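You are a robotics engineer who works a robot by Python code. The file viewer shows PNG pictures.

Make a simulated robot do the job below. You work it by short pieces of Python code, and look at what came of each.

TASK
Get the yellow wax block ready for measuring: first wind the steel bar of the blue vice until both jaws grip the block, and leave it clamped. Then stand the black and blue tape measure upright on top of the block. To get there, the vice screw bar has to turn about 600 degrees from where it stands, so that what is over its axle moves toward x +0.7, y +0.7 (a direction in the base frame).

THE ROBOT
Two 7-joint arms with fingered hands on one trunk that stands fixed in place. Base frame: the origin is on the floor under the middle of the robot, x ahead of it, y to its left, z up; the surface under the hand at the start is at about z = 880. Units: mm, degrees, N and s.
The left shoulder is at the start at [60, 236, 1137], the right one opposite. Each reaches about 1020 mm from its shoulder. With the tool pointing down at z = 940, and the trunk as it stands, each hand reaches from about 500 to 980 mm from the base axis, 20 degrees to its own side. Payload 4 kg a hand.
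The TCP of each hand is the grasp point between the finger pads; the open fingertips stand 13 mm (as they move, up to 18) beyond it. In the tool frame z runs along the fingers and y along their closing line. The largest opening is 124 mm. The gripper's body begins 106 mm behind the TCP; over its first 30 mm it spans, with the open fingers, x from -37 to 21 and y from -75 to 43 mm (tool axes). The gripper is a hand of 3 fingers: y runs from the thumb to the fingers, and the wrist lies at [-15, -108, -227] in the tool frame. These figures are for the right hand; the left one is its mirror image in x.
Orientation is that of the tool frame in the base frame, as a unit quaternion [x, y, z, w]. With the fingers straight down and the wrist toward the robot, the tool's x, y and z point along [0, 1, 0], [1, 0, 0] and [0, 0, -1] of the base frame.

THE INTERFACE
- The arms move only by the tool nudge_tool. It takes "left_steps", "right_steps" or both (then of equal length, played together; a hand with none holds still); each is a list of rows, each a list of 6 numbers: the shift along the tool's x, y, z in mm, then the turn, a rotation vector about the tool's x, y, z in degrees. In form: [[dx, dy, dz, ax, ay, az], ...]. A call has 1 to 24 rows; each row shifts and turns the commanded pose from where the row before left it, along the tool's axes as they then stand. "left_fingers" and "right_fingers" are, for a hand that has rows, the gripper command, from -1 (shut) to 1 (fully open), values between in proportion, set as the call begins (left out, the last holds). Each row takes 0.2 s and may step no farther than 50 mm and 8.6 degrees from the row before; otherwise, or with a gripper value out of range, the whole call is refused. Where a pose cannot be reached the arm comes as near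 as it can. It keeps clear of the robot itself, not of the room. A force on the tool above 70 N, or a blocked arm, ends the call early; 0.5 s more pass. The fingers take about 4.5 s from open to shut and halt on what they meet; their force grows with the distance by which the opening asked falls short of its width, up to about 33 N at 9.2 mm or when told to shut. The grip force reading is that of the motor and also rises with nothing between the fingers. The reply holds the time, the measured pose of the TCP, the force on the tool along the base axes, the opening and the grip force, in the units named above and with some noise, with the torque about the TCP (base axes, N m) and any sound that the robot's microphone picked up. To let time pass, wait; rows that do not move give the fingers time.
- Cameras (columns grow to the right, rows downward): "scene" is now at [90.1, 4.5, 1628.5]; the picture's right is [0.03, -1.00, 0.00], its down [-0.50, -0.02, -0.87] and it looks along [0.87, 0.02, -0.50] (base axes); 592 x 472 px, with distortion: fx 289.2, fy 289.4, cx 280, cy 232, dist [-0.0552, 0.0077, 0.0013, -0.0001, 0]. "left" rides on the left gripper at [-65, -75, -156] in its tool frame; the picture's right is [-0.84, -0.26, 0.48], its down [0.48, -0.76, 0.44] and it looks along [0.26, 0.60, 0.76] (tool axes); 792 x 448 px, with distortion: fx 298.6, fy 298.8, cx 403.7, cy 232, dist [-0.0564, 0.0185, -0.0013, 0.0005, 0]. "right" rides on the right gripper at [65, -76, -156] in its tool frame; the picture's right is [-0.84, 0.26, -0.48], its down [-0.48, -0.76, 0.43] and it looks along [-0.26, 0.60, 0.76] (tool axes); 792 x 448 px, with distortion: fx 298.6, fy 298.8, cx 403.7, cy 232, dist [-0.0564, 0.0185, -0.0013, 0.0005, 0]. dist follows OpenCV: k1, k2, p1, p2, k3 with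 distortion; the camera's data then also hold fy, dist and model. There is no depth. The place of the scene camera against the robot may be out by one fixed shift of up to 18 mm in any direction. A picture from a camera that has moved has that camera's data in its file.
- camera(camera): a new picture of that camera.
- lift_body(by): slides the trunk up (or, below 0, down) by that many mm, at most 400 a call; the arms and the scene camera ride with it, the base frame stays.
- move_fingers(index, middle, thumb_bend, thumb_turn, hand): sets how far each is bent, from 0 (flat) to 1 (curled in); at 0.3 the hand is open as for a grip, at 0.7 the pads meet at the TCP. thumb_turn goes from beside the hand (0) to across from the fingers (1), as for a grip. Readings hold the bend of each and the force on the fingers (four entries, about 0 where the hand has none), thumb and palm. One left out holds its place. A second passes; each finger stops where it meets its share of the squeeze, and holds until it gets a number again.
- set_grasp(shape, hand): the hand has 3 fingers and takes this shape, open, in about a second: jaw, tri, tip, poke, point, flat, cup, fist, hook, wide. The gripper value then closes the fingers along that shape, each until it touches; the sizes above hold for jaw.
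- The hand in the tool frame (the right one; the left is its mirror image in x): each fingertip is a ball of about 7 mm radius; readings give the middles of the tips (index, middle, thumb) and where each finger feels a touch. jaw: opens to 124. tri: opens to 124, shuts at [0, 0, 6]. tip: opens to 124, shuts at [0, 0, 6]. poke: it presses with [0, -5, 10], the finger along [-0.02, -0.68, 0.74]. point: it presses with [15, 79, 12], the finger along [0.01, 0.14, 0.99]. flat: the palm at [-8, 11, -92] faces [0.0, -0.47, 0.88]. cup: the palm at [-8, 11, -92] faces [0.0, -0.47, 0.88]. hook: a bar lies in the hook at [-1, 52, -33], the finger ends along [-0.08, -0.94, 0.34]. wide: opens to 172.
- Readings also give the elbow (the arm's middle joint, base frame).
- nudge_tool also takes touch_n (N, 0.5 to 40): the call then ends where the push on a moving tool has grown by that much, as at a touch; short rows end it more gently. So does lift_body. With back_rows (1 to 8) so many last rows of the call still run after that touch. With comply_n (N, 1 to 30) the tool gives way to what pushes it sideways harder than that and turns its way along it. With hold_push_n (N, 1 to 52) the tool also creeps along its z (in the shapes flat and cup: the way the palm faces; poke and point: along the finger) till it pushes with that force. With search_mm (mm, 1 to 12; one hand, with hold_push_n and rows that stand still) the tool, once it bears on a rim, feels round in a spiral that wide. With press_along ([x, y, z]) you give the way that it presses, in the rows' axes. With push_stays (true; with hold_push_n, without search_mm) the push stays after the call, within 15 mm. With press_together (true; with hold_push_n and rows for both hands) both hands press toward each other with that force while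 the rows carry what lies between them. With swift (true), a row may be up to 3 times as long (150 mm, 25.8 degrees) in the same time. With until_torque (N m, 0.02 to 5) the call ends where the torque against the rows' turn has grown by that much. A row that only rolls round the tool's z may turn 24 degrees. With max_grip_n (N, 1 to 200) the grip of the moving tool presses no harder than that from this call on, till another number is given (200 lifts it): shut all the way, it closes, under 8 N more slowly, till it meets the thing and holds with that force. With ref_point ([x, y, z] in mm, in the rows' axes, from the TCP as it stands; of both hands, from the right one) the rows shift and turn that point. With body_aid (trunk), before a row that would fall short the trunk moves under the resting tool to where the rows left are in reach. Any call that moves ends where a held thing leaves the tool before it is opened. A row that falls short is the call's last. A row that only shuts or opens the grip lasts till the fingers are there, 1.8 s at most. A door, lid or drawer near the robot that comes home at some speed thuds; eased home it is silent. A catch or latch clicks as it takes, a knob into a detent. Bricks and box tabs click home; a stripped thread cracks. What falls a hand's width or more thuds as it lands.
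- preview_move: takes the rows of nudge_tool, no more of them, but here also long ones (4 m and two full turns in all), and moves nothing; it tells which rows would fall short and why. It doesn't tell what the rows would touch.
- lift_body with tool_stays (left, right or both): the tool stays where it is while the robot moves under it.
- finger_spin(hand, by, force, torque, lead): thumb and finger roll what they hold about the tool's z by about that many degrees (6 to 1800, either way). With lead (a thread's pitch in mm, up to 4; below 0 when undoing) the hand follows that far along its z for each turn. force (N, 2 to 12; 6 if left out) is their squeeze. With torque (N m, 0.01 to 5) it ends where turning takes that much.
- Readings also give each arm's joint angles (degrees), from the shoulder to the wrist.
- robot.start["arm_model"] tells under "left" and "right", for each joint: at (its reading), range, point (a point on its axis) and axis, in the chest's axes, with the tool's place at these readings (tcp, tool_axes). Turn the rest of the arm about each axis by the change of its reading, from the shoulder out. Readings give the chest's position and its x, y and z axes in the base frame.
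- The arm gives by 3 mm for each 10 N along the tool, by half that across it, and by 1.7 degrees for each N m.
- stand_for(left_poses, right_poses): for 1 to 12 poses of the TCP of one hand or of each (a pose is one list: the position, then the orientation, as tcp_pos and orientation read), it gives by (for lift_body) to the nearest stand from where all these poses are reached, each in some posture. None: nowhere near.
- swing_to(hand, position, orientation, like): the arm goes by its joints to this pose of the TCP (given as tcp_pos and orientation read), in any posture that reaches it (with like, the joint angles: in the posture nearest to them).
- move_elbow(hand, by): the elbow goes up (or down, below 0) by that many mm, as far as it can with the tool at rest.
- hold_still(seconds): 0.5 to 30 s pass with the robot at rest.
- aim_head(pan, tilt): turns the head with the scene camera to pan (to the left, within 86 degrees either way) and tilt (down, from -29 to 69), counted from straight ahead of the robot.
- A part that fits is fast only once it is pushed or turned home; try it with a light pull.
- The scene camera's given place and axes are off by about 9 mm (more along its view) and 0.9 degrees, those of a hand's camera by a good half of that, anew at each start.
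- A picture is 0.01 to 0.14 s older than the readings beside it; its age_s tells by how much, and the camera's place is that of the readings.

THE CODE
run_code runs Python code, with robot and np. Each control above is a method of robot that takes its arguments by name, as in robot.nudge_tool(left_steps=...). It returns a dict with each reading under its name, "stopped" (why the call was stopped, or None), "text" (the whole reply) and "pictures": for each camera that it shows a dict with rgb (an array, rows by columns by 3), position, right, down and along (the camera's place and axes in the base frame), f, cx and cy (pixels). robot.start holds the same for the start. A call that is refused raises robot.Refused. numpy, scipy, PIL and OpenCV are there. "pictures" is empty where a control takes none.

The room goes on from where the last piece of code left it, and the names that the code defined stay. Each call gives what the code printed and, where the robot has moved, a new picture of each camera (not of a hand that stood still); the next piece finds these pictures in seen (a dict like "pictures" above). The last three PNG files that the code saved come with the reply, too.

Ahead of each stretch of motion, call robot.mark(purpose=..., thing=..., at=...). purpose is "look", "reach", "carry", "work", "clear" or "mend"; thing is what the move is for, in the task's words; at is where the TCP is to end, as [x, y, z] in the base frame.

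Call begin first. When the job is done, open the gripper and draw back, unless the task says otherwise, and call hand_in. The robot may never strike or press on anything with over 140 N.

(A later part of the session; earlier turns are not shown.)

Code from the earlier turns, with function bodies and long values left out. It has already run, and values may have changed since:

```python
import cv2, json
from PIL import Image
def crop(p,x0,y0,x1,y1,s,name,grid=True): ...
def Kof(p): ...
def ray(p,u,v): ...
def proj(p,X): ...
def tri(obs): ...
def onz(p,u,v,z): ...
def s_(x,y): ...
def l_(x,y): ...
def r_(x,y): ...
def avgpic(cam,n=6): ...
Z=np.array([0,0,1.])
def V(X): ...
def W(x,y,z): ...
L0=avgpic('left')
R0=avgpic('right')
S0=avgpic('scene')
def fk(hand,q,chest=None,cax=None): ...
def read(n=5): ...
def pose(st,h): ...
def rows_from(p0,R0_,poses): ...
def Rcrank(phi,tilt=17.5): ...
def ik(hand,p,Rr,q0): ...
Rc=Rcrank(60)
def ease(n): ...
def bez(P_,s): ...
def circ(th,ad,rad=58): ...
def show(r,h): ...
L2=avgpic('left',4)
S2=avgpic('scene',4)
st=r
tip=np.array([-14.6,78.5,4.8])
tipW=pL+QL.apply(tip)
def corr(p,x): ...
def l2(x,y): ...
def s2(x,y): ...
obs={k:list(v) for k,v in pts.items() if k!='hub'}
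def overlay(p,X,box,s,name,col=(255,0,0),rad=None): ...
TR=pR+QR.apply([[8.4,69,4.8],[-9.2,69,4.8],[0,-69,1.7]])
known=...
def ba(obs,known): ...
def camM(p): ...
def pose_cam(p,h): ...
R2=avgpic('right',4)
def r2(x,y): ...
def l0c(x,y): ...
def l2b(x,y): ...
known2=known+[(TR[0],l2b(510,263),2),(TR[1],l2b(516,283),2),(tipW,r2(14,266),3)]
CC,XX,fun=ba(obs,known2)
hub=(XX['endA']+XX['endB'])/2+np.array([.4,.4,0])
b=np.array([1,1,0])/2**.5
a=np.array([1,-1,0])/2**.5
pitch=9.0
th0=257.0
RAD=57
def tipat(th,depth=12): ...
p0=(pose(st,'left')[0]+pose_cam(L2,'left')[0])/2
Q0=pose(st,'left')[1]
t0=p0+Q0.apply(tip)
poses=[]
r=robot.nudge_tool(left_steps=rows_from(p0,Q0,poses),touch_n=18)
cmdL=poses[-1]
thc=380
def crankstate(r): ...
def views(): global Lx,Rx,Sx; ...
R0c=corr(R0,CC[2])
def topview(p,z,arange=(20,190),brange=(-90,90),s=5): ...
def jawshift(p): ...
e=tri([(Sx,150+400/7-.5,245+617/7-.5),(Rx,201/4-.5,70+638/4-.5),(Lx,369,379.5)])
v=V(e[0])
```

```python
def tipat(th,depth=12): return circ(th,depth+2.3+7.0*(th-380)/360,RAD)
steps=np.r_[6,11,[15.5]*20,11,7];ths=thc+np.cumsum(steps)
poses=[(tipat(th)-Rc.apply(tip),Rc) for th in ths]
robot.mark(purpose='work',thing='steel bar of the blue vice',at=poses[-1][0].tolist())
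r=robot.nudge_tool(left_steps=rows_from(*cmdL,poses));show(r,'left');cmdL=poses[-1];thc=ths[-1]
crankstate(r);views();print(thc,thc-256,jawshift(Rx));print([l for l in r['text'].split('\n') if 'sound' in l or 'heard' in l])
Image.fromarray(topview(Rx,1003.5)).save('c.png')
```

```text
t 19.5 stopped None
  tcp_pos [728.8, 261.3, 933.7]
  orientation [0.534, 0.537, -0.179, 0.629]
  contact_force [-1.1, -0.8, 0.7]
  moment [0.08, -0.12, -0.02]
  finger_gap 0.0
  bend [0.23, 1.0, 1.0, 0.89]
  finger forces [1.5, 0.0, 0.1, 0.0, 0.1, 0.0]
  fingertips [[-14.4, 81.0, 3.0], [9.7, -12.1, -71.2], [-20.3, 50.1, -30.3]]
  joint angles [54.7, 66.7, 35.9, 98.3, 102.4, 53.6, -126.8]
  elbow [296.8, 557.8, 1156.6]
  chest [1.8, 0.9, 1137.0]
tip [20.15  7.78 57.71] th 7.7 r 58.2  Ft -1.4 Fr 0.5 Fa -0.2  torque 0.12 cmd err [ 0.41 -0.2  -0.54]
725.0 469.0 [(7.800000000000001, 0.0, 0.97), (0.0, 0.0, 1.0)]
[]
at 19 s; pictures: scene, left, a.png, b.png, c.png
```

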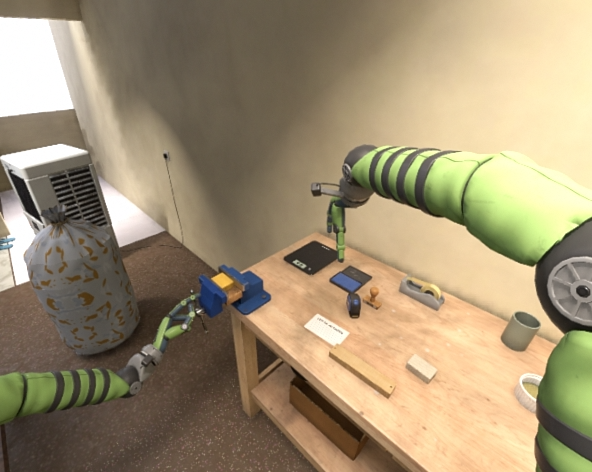

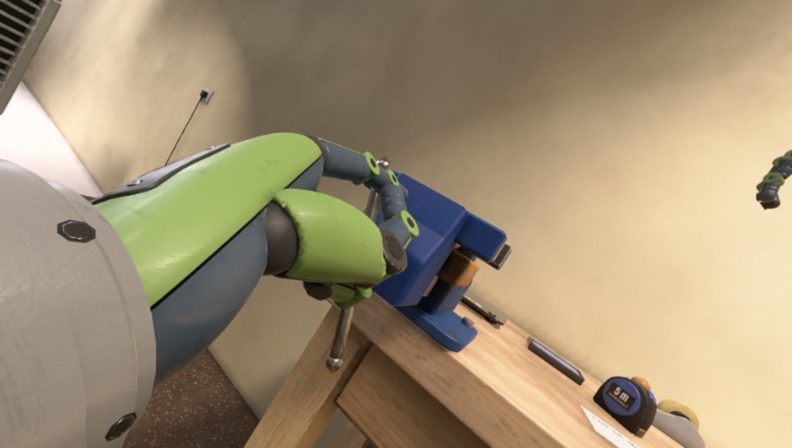

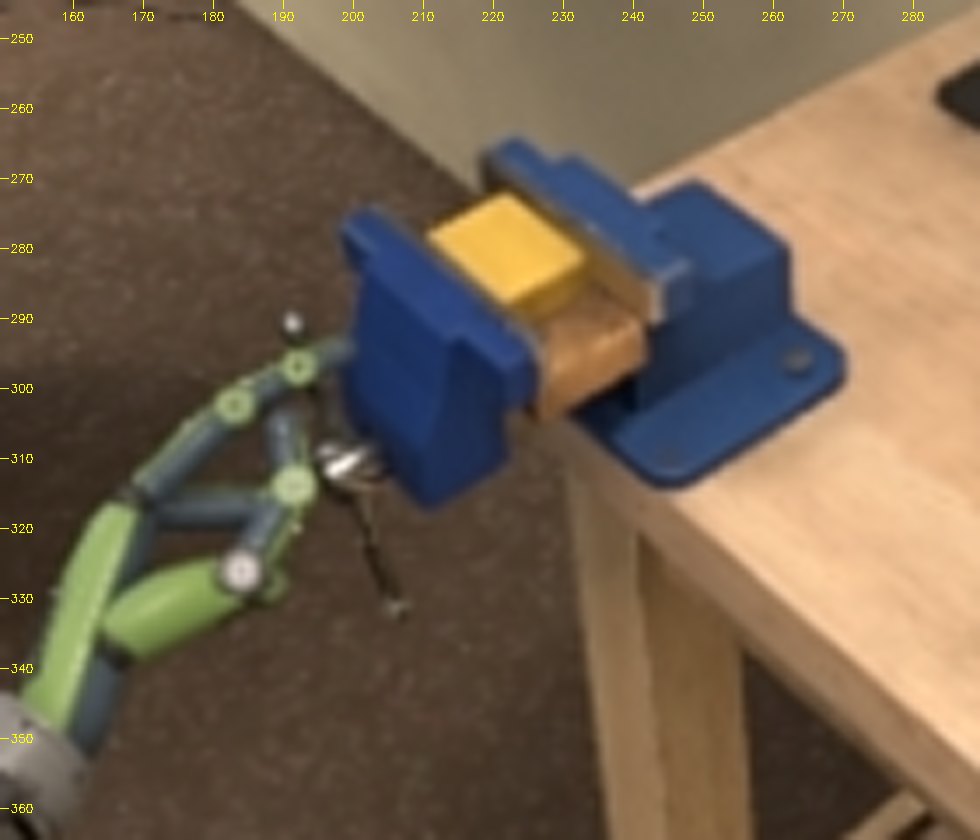

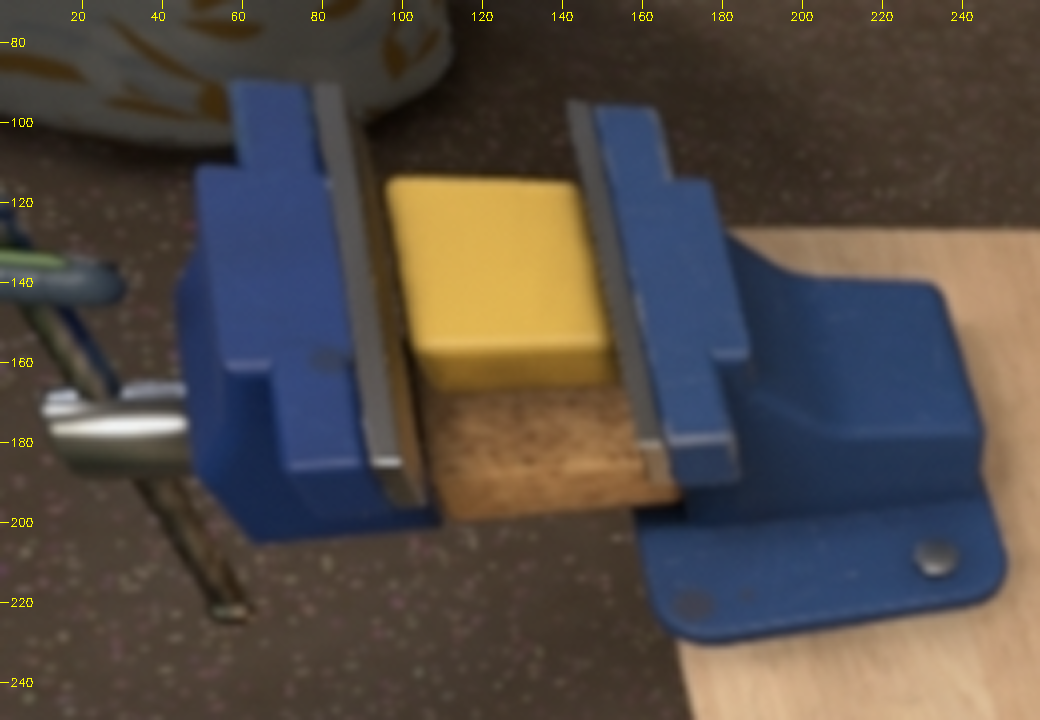

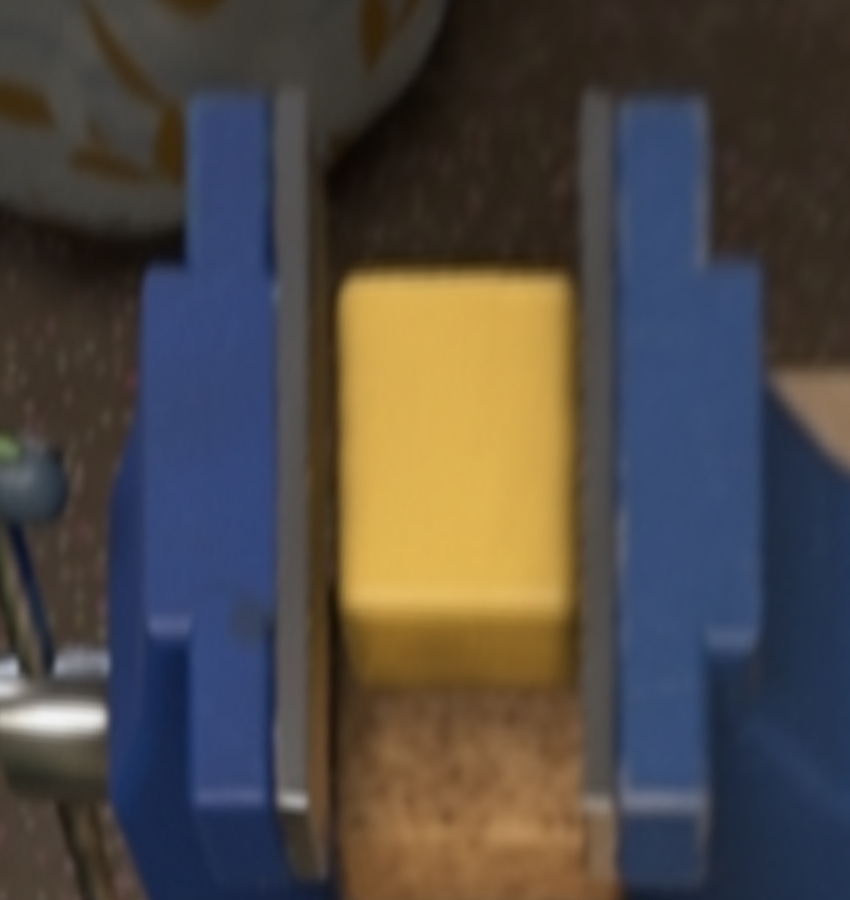

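```python
def tipat(th,depth=13): return circ(th,depth+7.9+6.0*(th-725)/360,RAD)
ths=thc+8*np.arange(1,25)
poses=[(tipat(th)-Rc.apply(tip),Rc) for th in ths]
robot.mark(purpose='work',thing='steel bar of the blue vice',at=(tipat(857)-Rc.apply(tip)).tolist())
r=robot.nudge_tool(left_steps=rows_from(*cmdL,poses),touch_n=6);show(r,'left');cmdL=poses[-1]
crankstate(r);views();print(jawshift(Rx));print(r['text'][:300])
Image.fromarray(topview(Rx,1003.5)).save('c.png')
```

```text
t 27.6 stopped None
  tcp_pos [717.2, 244.4, 822.3]
  orientation [0.531, 0.54, -0.181, 0.628]
  contact_force [2.1, 0.6, -0.8]
  moment [-0.05, 0.13, -0.02]
  finger_gap 118.3
  bend [0.26, 1.0, 1.0, 0.89]
  finger forces [1.7, 0.1, 0.1, 0.0, 0.0, 0.1]
  fingertips [[-14.2, 76.3, 4.4], [9.7, -12.1, -71.2], [-20.3, 50.1, -30.3]]
  joint angles [54.6, 80.1, 32.3, 89.4, 96.2, 56.8, -128.7]
  elbow [307.0, 542.3, 1064.7]
  chest [2.0, 1.0, 1137.2]
tip [ 23.75 -16.02 -56.86] th 195.7 r 59.1  Ft -2.1 Fr 0.3 Fa 1.1  torque 0.13 cmd err [ 1.93  0.39 -0.65]
[(10.8, 0.2, 0.97), (0.0, 0.0, 1.0)]
t: 27.6
left_tcp_pos: [717.2, 244.4, 822.3]
left_orientation: [0.531, 0.54, -0.181, 0.628]
left_contact_force: [2.1, 0.6, -0.8]
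left_moment: [-0.05, 0.13, -0.02]
left_finger_gap: 118.3
left_gripper_force: 0.1
left_shape: point
left_bend: [0.26, 1.0, 1.0, 0.89]
left_finger forces: [1.7, 0.1, 0.1, 0.0
at 28 s; pictures: scene, left, a.png, b.png, c.png
```

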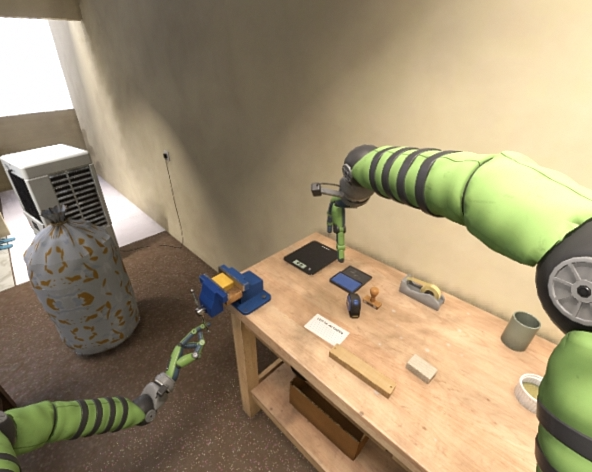

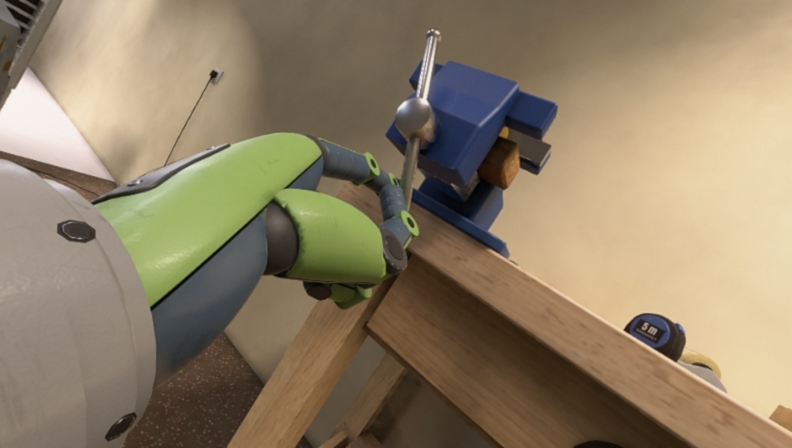

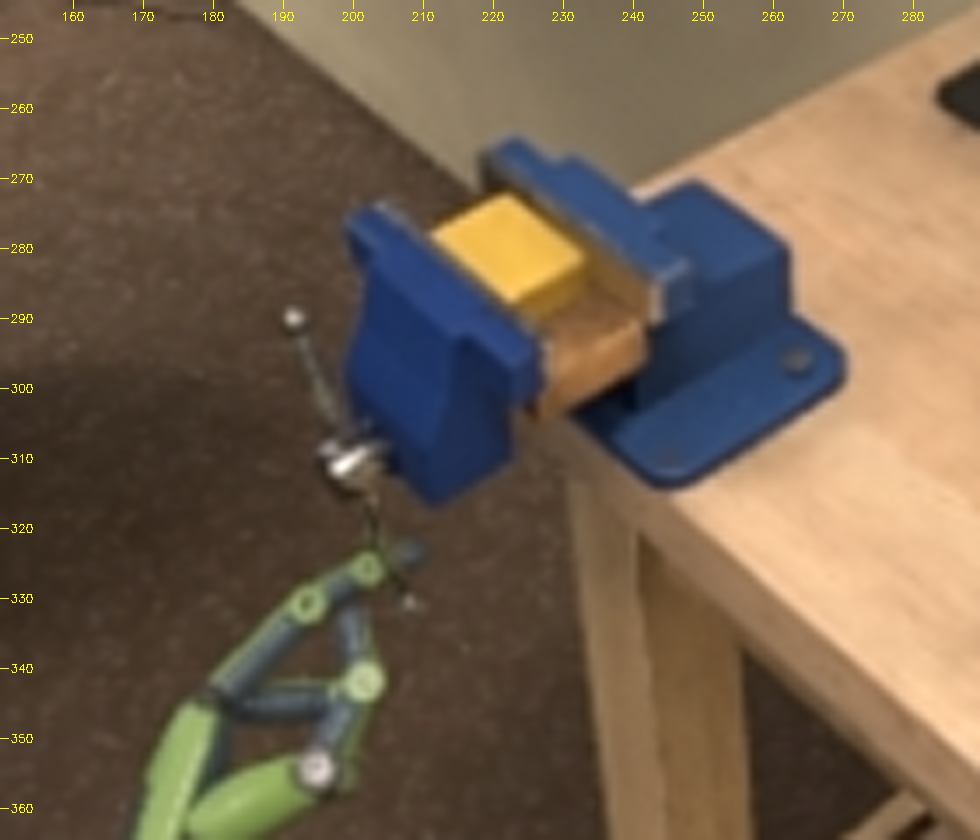

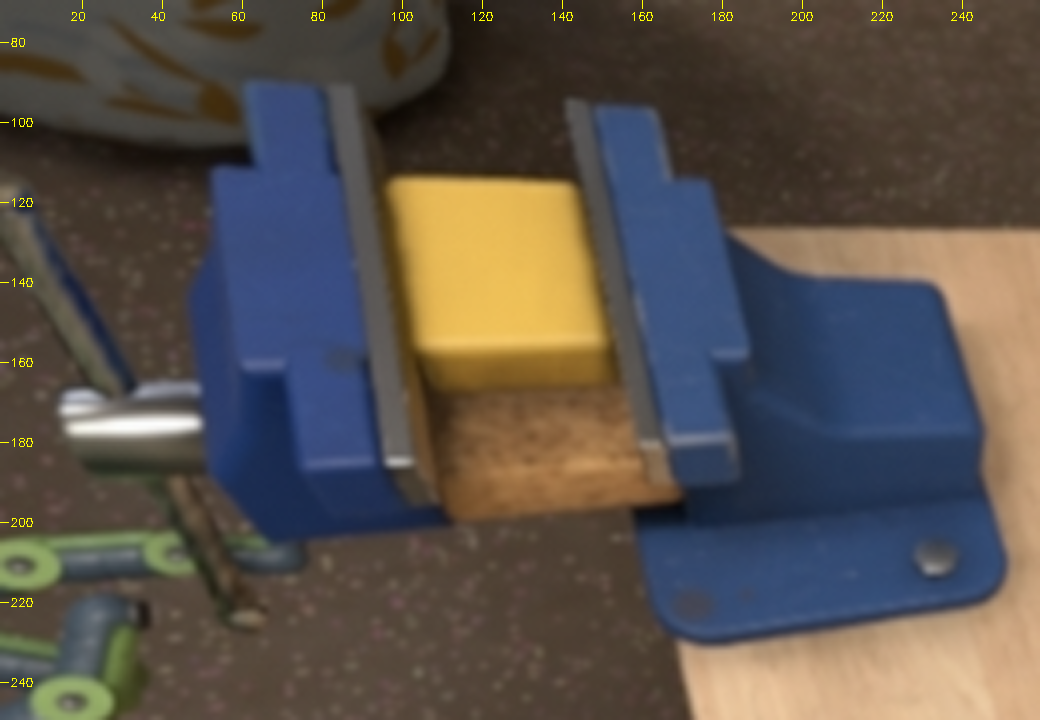

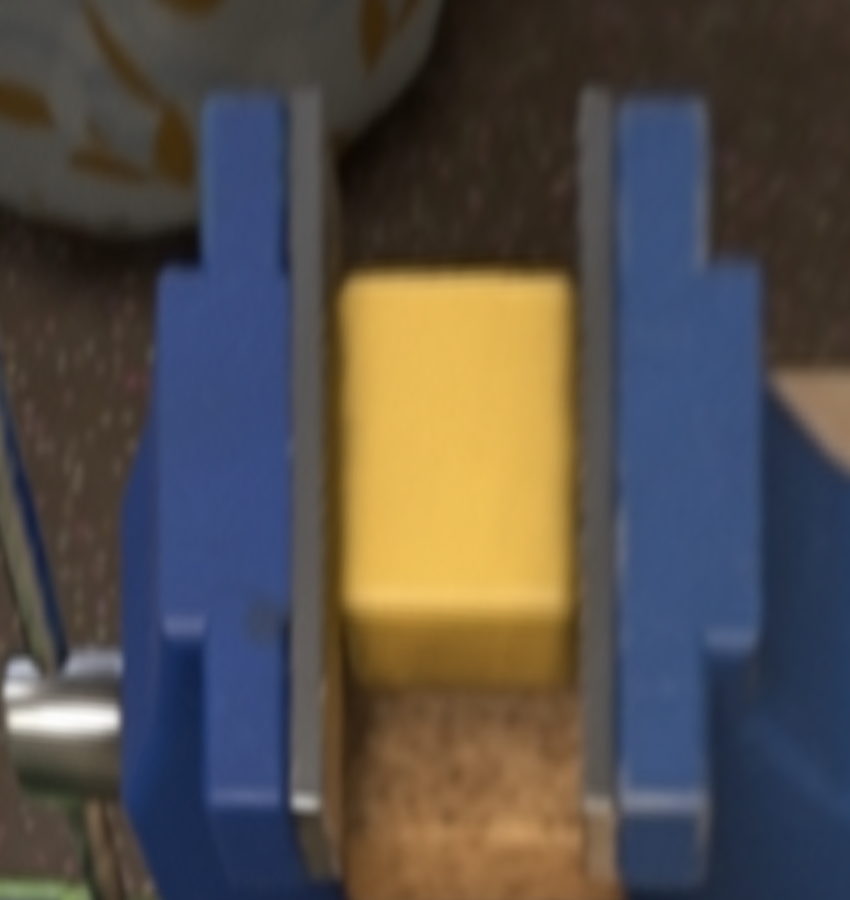

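```python
thc=ths[-1]
def prof(p):
    T=topview(p,1003.5,s=10).astype(float)[700:1100].mean(0);y=T[:,0]-T[:,2]
    return T,y
def blockedges(p):
    T,y=prof(p);g=np.gradient(cv2.GaussianBlur(T[:,1][None],(0,0),3)[0])
    i=600+np.argmax(g[600:800]);j=1050+np.argmin(g[1050:1200]);return 20+i/10,20+j/10
print(blockedges(R0c),blockedges(Rx))
ths=thc+5*np.arange(1,25)
poses=[(tipat(th)-Rc.apply(tip),Rc) for th in ths]
robot.mark(purpose='work',thing='steel bar of the blue vice',at=poses[-1][0].tolist())
r=robot.nudge_tool(left_steps=rows_from(*cmdL,poses),touch_n=5);show(r,'left');cmdL=poses[-1]
crankstate(r);views();print(jawshift(Rx),blockedges(Rx));print(r['text'][:200])
Image.fromarray(topview(Rx,1003.5)).save('c.png')
```

```text
(np.float64(87.7), np.float64(133.8)) (np.float64(88.6), np.float64(133.7))
t 32.2 stopped stopped in row 20 (left hand): the force on the tool changed by as much as was asked; the commanded pose now lies on the row's line, as far along as the tool got
  tcp_pos [692.0, 215.4, 895.0]
  orientation [0.531, 0.539, -0.181, 0.629]
  contact_force [-1.3, -0.9, -1.8]
  moment [-0.05, 0.07, 0.0]
  finger_gap 0.0
  bend [0.25, 1.0, 1.0, 0.89]
  finger forces [2.2, 0.0, 0.0, 0.1, 0.0, 0.0]
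  fingertips [[-16.0, 78.1, 4.0], [9.7, -12.1, -71.2], [-20.3, 50.1, -30.3]]
  joint angles [56.5, 72.0, 36.1, 104.2, 104.7, 55.2, -137.8]
  elbow [295.2, 560.4, 1118.4]
  chest [1.9, 1.0, 1137.3]
tip [ 26.5  -53.69  18.42] th 288.9 r 56.8  Ft -2.2 Fr 0.9 Fa -0.3  torque 0.06 cmd err [ -8.98 -11.5  -24.15]
[(12.600000000000001, 0.2, 0.97), (0.0, 0.0, 1.0)] (np.float64(90.0), np.float64(133.9))
t: 32.2
left_tcp_pos: [692.0, 215.4, 895.0]
left_orientation: [0.531, 0.539, -0.181, 0.629]
left_contact_force: [-1.3, -0.9, -1.8]
left_moment: [-0.05, 0.07, 0.0]
left_finger_gap: 0.0
left_gripper_for
at 32 s; pictures: scene, left, a.png, b.png, c.png
```

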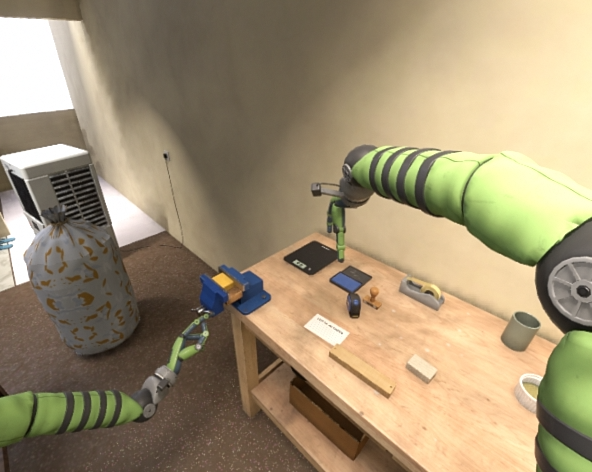

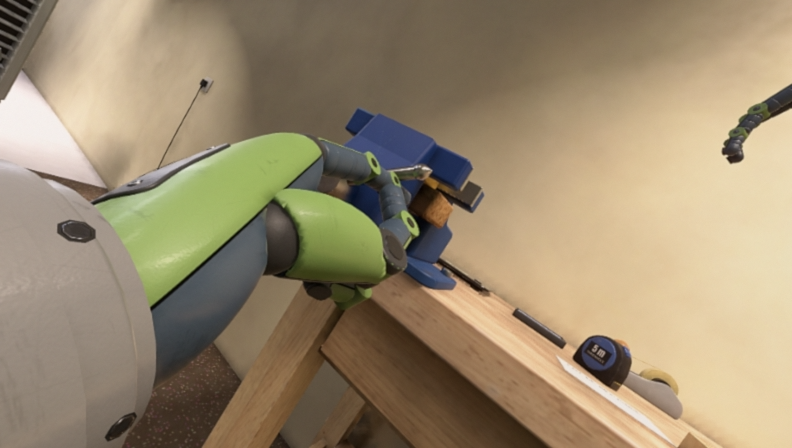

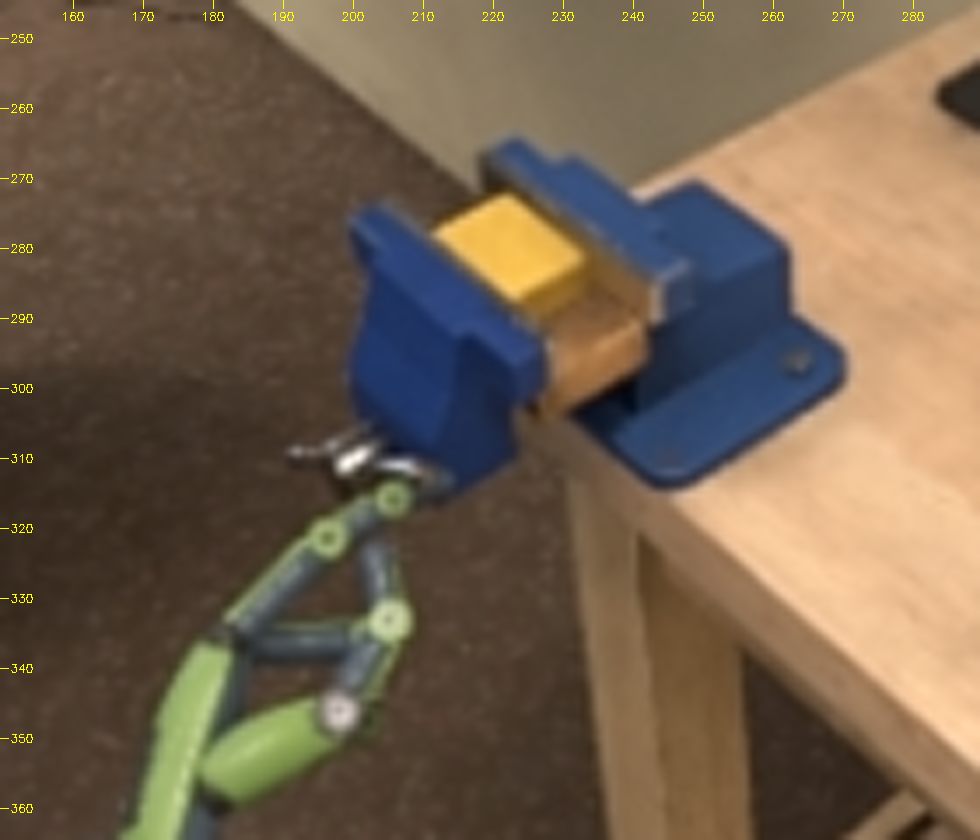

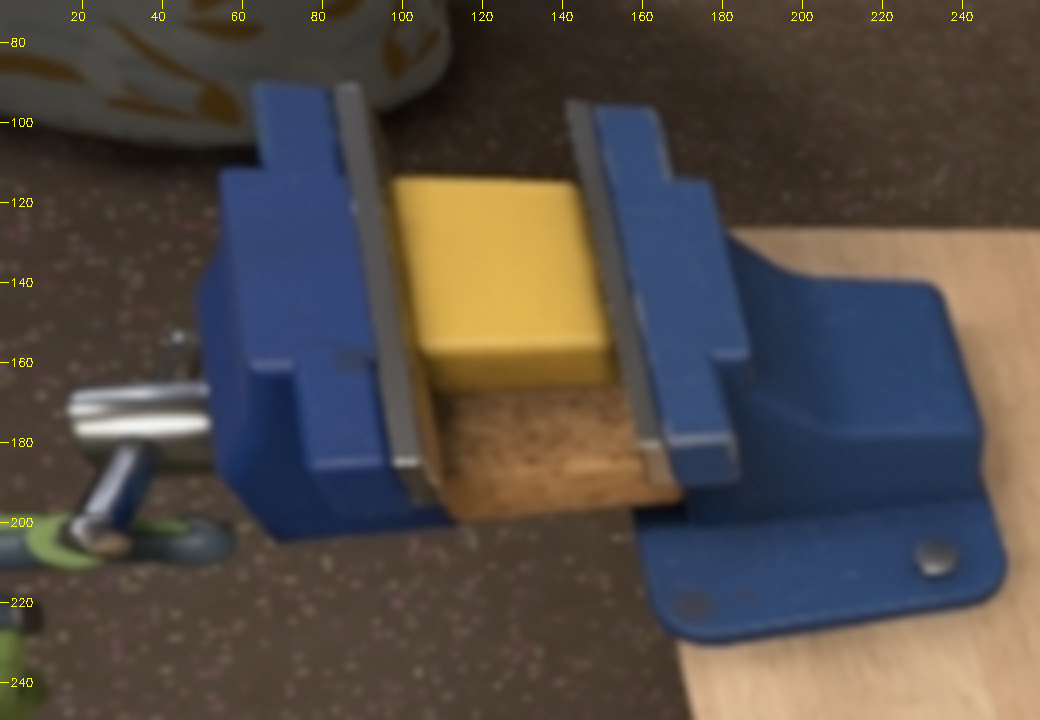

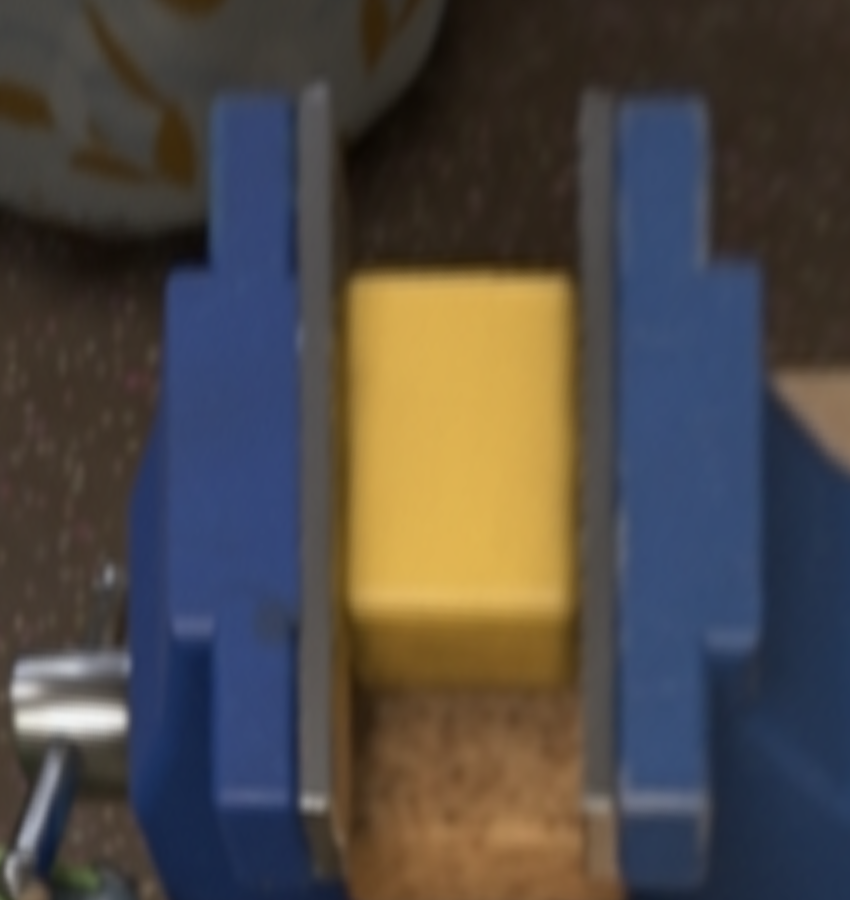

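```python
stL=r
Rx=corr(avgpic('right',8),CC[2]);Sx=corr(avgpic('scene',8),CC[0]);Lx=corr(avgpic('left',8),CC[1])
Image.fromarray(np.hstack([topview(q,995,(70,150),(-60,60),9) for q in (R0c,Rx)])).save('a.png')
crop(Lx,380,130,500,260,8,'b.png')
crop(S2,195,255,255,310,12,'c.png');i1=np.array(Image.open('c.png'));crop(Sx,195,255,255,310,12,'c.png');Image.fromarray(np.hstack([i1,np.array(Image.open('c.png'))])).save('c.png')
```

```text
at 32 s; pictures: a.png, b.png, c.png
```

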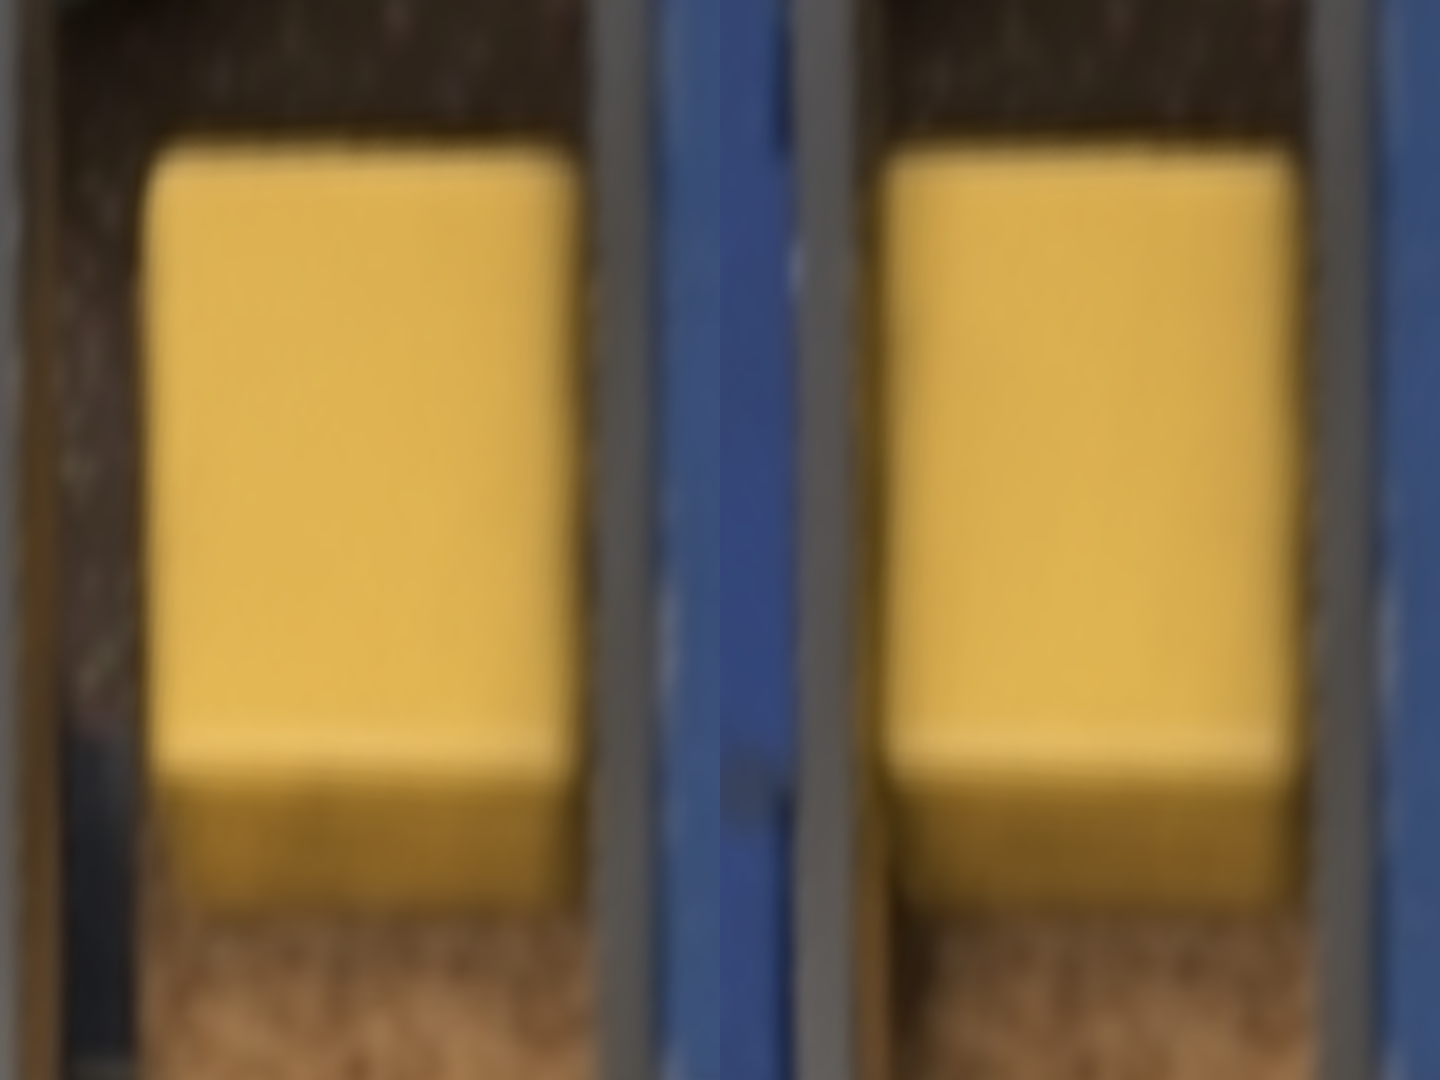

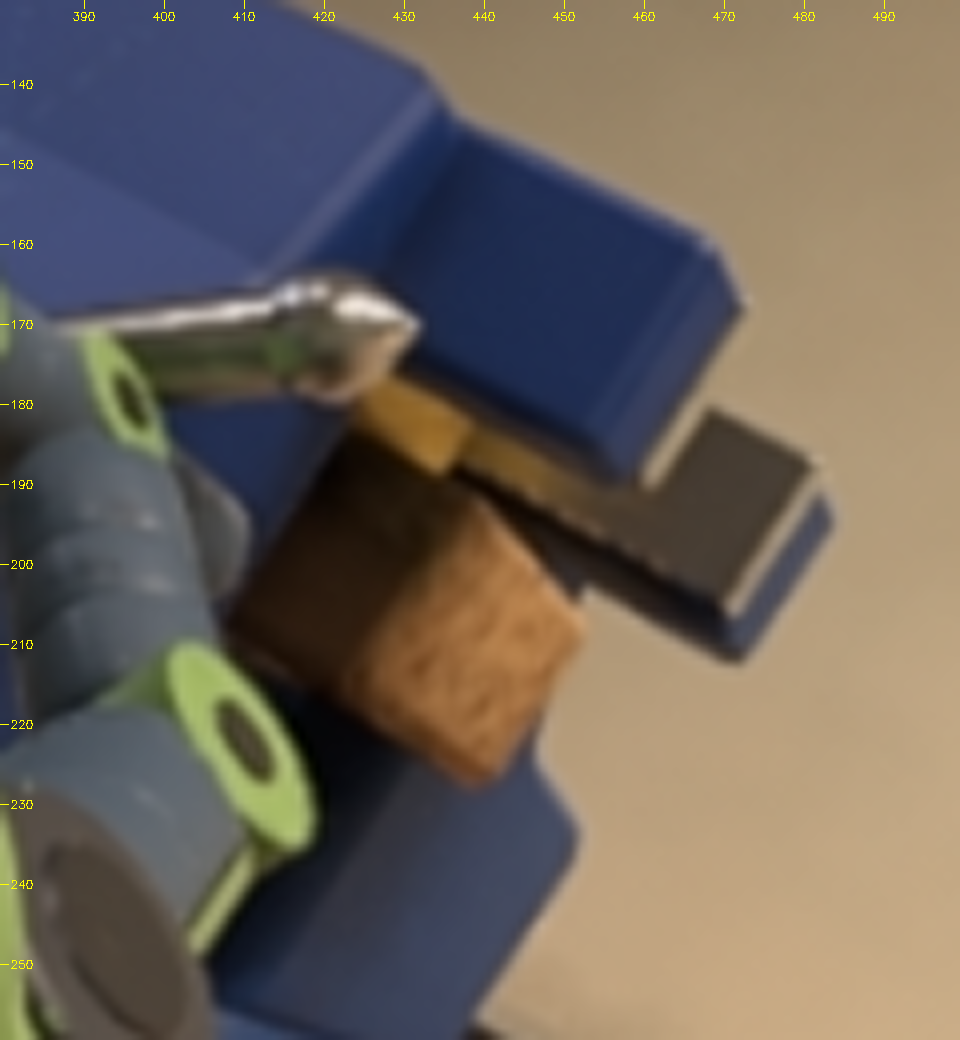

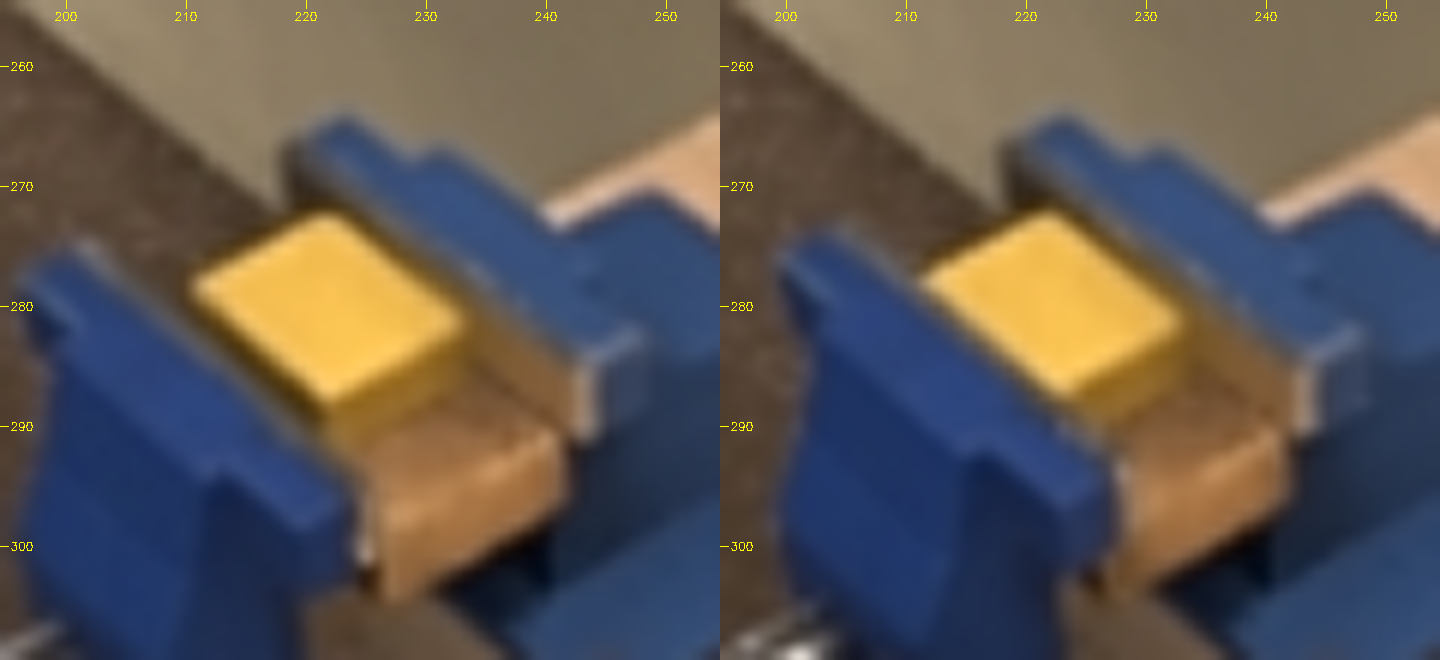

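```python
p0,Q0=pose(stL,'left');t=V(p0+Q0.apply(tip));thc=720+np.degrees(np.arctan2(t[1],t[2]))%360;print(thc,t)
cmdL=(tipat(thc)-Rc.apply(tip),Rc)
ths=thc+np.r_[2.5*np.arange(1,7),15,15,15]
poses=[(tipat(th)-Rc.apply(tip),Rc) for th in ths]
robot.mark(purpose='work',thing='steel bar of the blue vice',at=poses[-1][0].tolist())
r=robot.nudge_tool(left_steps=rows_from(*cmdL,poses),touch_n=6);show(r,'left');cmdL=poses[-1];stL=r
crankstate(r);views();print(jawshift(Rx),blockedges(Rx));print(r['text'])
```

```text
1008.094850680618 [ 27.39 -52.88  17.28]
t 33.8 stopped stopped in row 5 (left hand): the force on the tool changed by as much as was asked; the commanded pose now lies on the row's line, as far along as the tool got
  tcp_pos [691.2, 215.8, 896.6]
  orientation [0.531, 0.541, -0.181, 0.627]
  contact_force [-2.5, -1.9, -5.6]
  moment [-0.03, 0.09, -0.04]
  finger_gap 118.0
  bend [0.25, 1.0, 1.0, 0.89]
  finger forces [6.9, 0.0, 0.0, 0.1, 0.1, 0.0]
  fingertips [[-13.8, 76.9, 5.7], [9.7, -12.1, -71.2], [-20.3, 50.1, -30.3]]
  joint angles [56.5, 71.5, 36.2, 104.5, 105.0, 55.0, -137.7]
  elbow [292.8, 560.3, 1122.4]
  chest [1.9, 0.9, 1137.2]
tip [ 27.1  -54.23  17.07] th 287.5 r 56.9  Ft -6.3 Fr 1.3 Fa -0.4  torque 0.44 cmd err [ -3.34  -4.98 -11.98]
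[(12.600000000000001, 0.0, 0.97), (0.0, 0.0, 1.0)] (np.float64(90.0), np.float64(133.9))
t: 33.8
left_tcp_pos: [691.2, 215.8, 896.6]
left_orientation: [0.531, 0.541, -0.181, 0.627]
left_contact_force: [-2.5, -1.9, -5.6]
left_moment: [-0.03, 0.09, -0.04]
left_finger_gap: 118.0
left_gripper_force: 0.1
left_shape: point
left_bend: [0.25, 1.0, 1.0, 0.89]
left_finger forces: [6.9, 0.0, 0.0, 0.1, 0.1, 0.0]
left_fingertips: [[-13.8, 76.9, 5.7], [9.7, -12.1, -71.2], [-20.3, 50.1, -30.3]]
left_touch: [[-16.5, 79.5, -10.0], -, -]
left_joint angles: [56.5, 71.5, 36.2, 104.5, 105.0, 55.0, -137.7]
left_elbow: [292.8, 560.3, 1122.4]
right_tcp_pos: [713.5, -119.6, 1234.8]
right_orientation: [0.708, 0.707, -0.001, 0.0]
right_contact_force: [0.0, 0.0, -0.3]
right_moment: [0.01, -0.02, 0.01]
right_finger_gap: 123.7
right_gripper_force: 0.0
right_shape: jaw
right_bend: [0.3, 0.3, 0.3, 0.98]
right_finger forces: [0.1, 0.0, 0.0, 0.1, 0.0, 0.0]
right_fingertips: [[8.8, 69.3, 4.4], [-9.5, 69.5, 3.8], [0.0, -69.4, 1.1]]
right_joint angles: [-38.8, 28.6, -26.9, 79.5, -20.5, 44.5, 22.4]
right_elbow: [242.4, -231.3, 1491.7]
left joints allow a turn about the tool's z of: [160.0, -290.0]
trunk travel left (down, up): [-501.0, 89.0]
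chest position: [1.9, 0.9, 1137.2]
chest axes: [[1.0, -0.0001, -0.0023], [0.0001, 1.0, -0.0009], [0.0023, 0.0009, 1.0]]
head pan, tilt: [1.6, 29.9]
stopped in row 5 (left hand): the force on the tool changed by as much as was asked; the commanded pose now lies on the row's line, as far along as the tool got
at 34 s; pictures: scene, left, a.png, b.png
```

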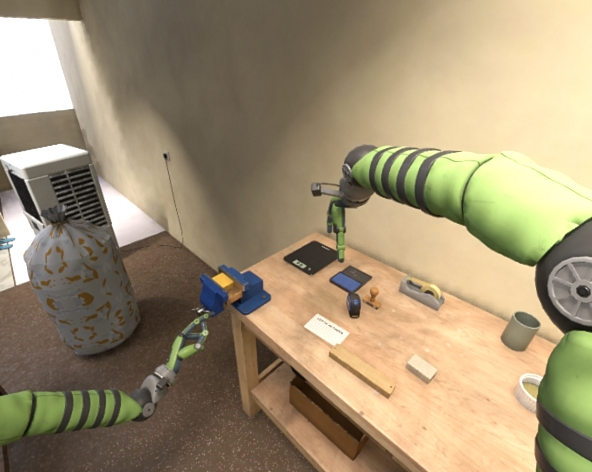

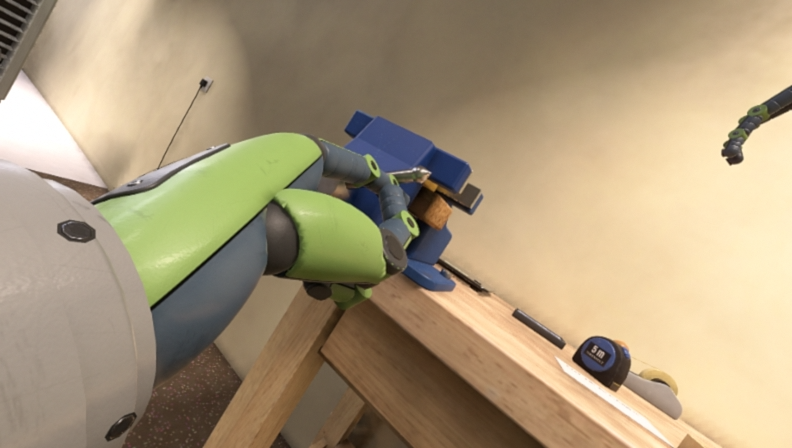

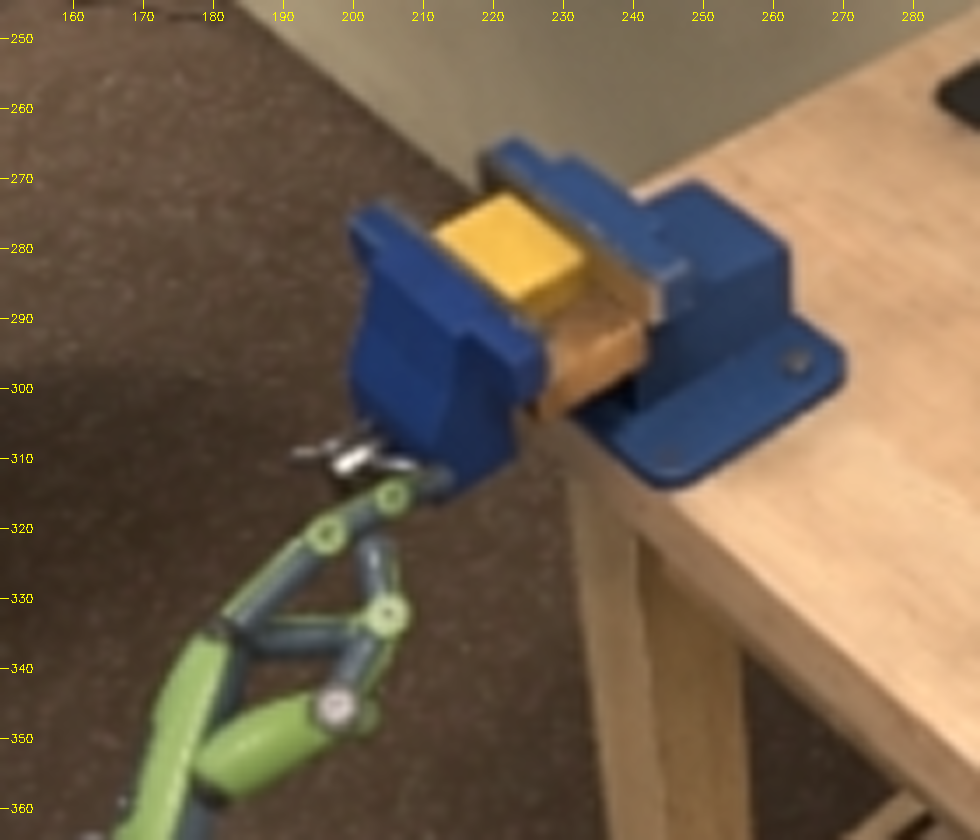

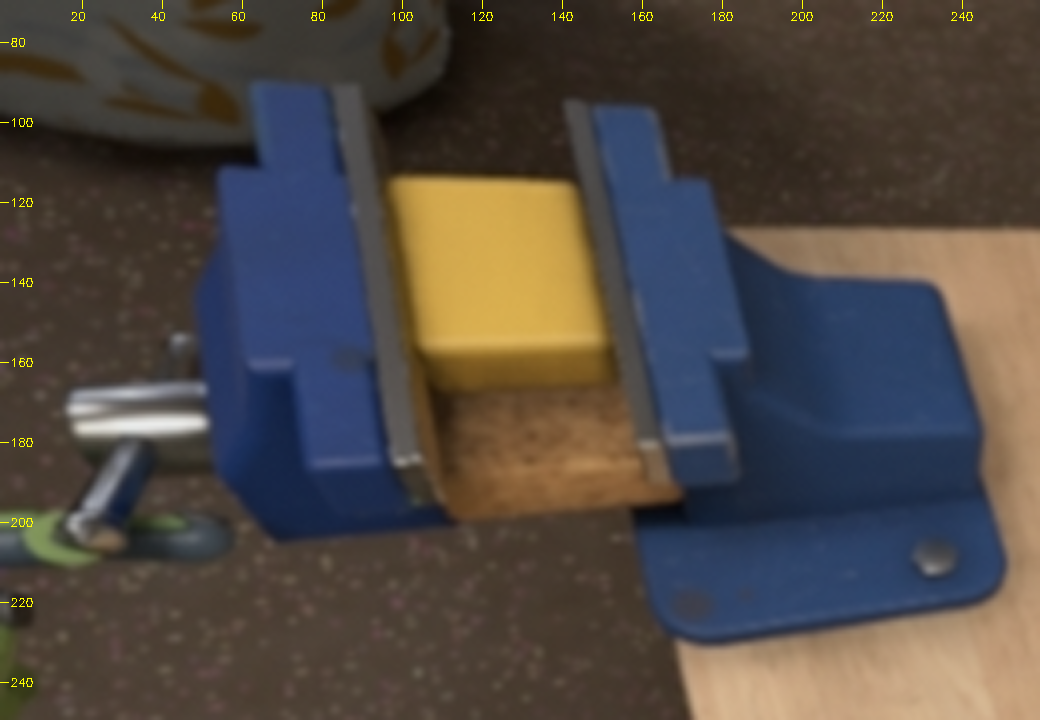

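```python
Rprev=Rx;Lprev=Lx
p0,Q0=pose(stL,'left');t=V(p0+Rc.apply(tip));thc=720+np.degrees(np.arctan2(t[1],t[2]))%360;print(thc,t)
cmdL=(tipat(thc)-Rc.apply(tip),Rc)
ths=thc+1.2*np.arange(1,13)
poses=[(tipat(th)-Rc.apply(tip),Rc) for th in ths]
robot.mark(purpose='work',thing='steel bar of the blue vice',at=poses[-1][0].tolist())
r=robot.nudge_tool(left_steps=rows_from(*cmdL,poses),touch_n=6.5);show(r,'left');cmdL=poses[-1];stL=r
crankstate(r);views();print(jawshift(Rx),blockedges(Rx));print(r.get('left_touch'),r['text'][-300:])
crop(Lx,380,130,500,260,8,'c.png')
```

```text
1009.6400029635577 [ 27.03 -53.64  19.14]
t 35.9 stopped stopped in row 8 (left hand): the force on the tool changed by as much as was asked; the commanded pose now lies on the row's line, as far along as the tool got
  tcp_pos [690.9, 215.4, 898.4]
  orientation [0.53, 0.542, -0.185, 0.626]
  contact_force [-4.7, -3.4, -8.6]
  moment [-0.05, 0.17, -0.01]
  finger_gap 0.0
  bend [0.24, 1.0, 1.0, 0.89]
  finger forces [10.6, 0.0, 0.1, 0.0, 0.1, 0.0]
  fingertips [[-15.0, 78.0, 4.1], [9.7, -12.1, -71.2], [-20.3, 50.1, -30.3]]
  joint angles [56.4, 71.2, 36.2, 104.8, 105.4, 54.8, -137.5]
  elbow [294.8, 560.5, 1125.1]
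  chest [2.0, 0.9, 1137.2]
tip [ 26.25 -53.69  20.18] th 290.6 r 57.4  Ft -10.1 Fr 2.3 Fa -0.9  torque 0.63 cmd err [ -4.02  -5.74 -10.96]
[(12.600000000000001, 0.0, 0.97), (0.0, 0.0, 1.0)] (np.float64(89.9), np.float64(133.9))
[[-18.5, 82.2, -10.5], None, None] sition: [2.0, 0.9, 1137.2]
chest axes: [[1.0, -0.0001, -0.0024], [0.0001, 1.0, -0.0009], [0.0024, 0.0009, 1.0]]
head pan, tilt: [1.6, 29.9]
stopped in row 8 (left hand): the force on the tool changed by as much as was asked; the commanded pose now lies on the row's line, as far along as the tool got
at 36 s; pictures: scene, left, a.png, b.png, c.png
```

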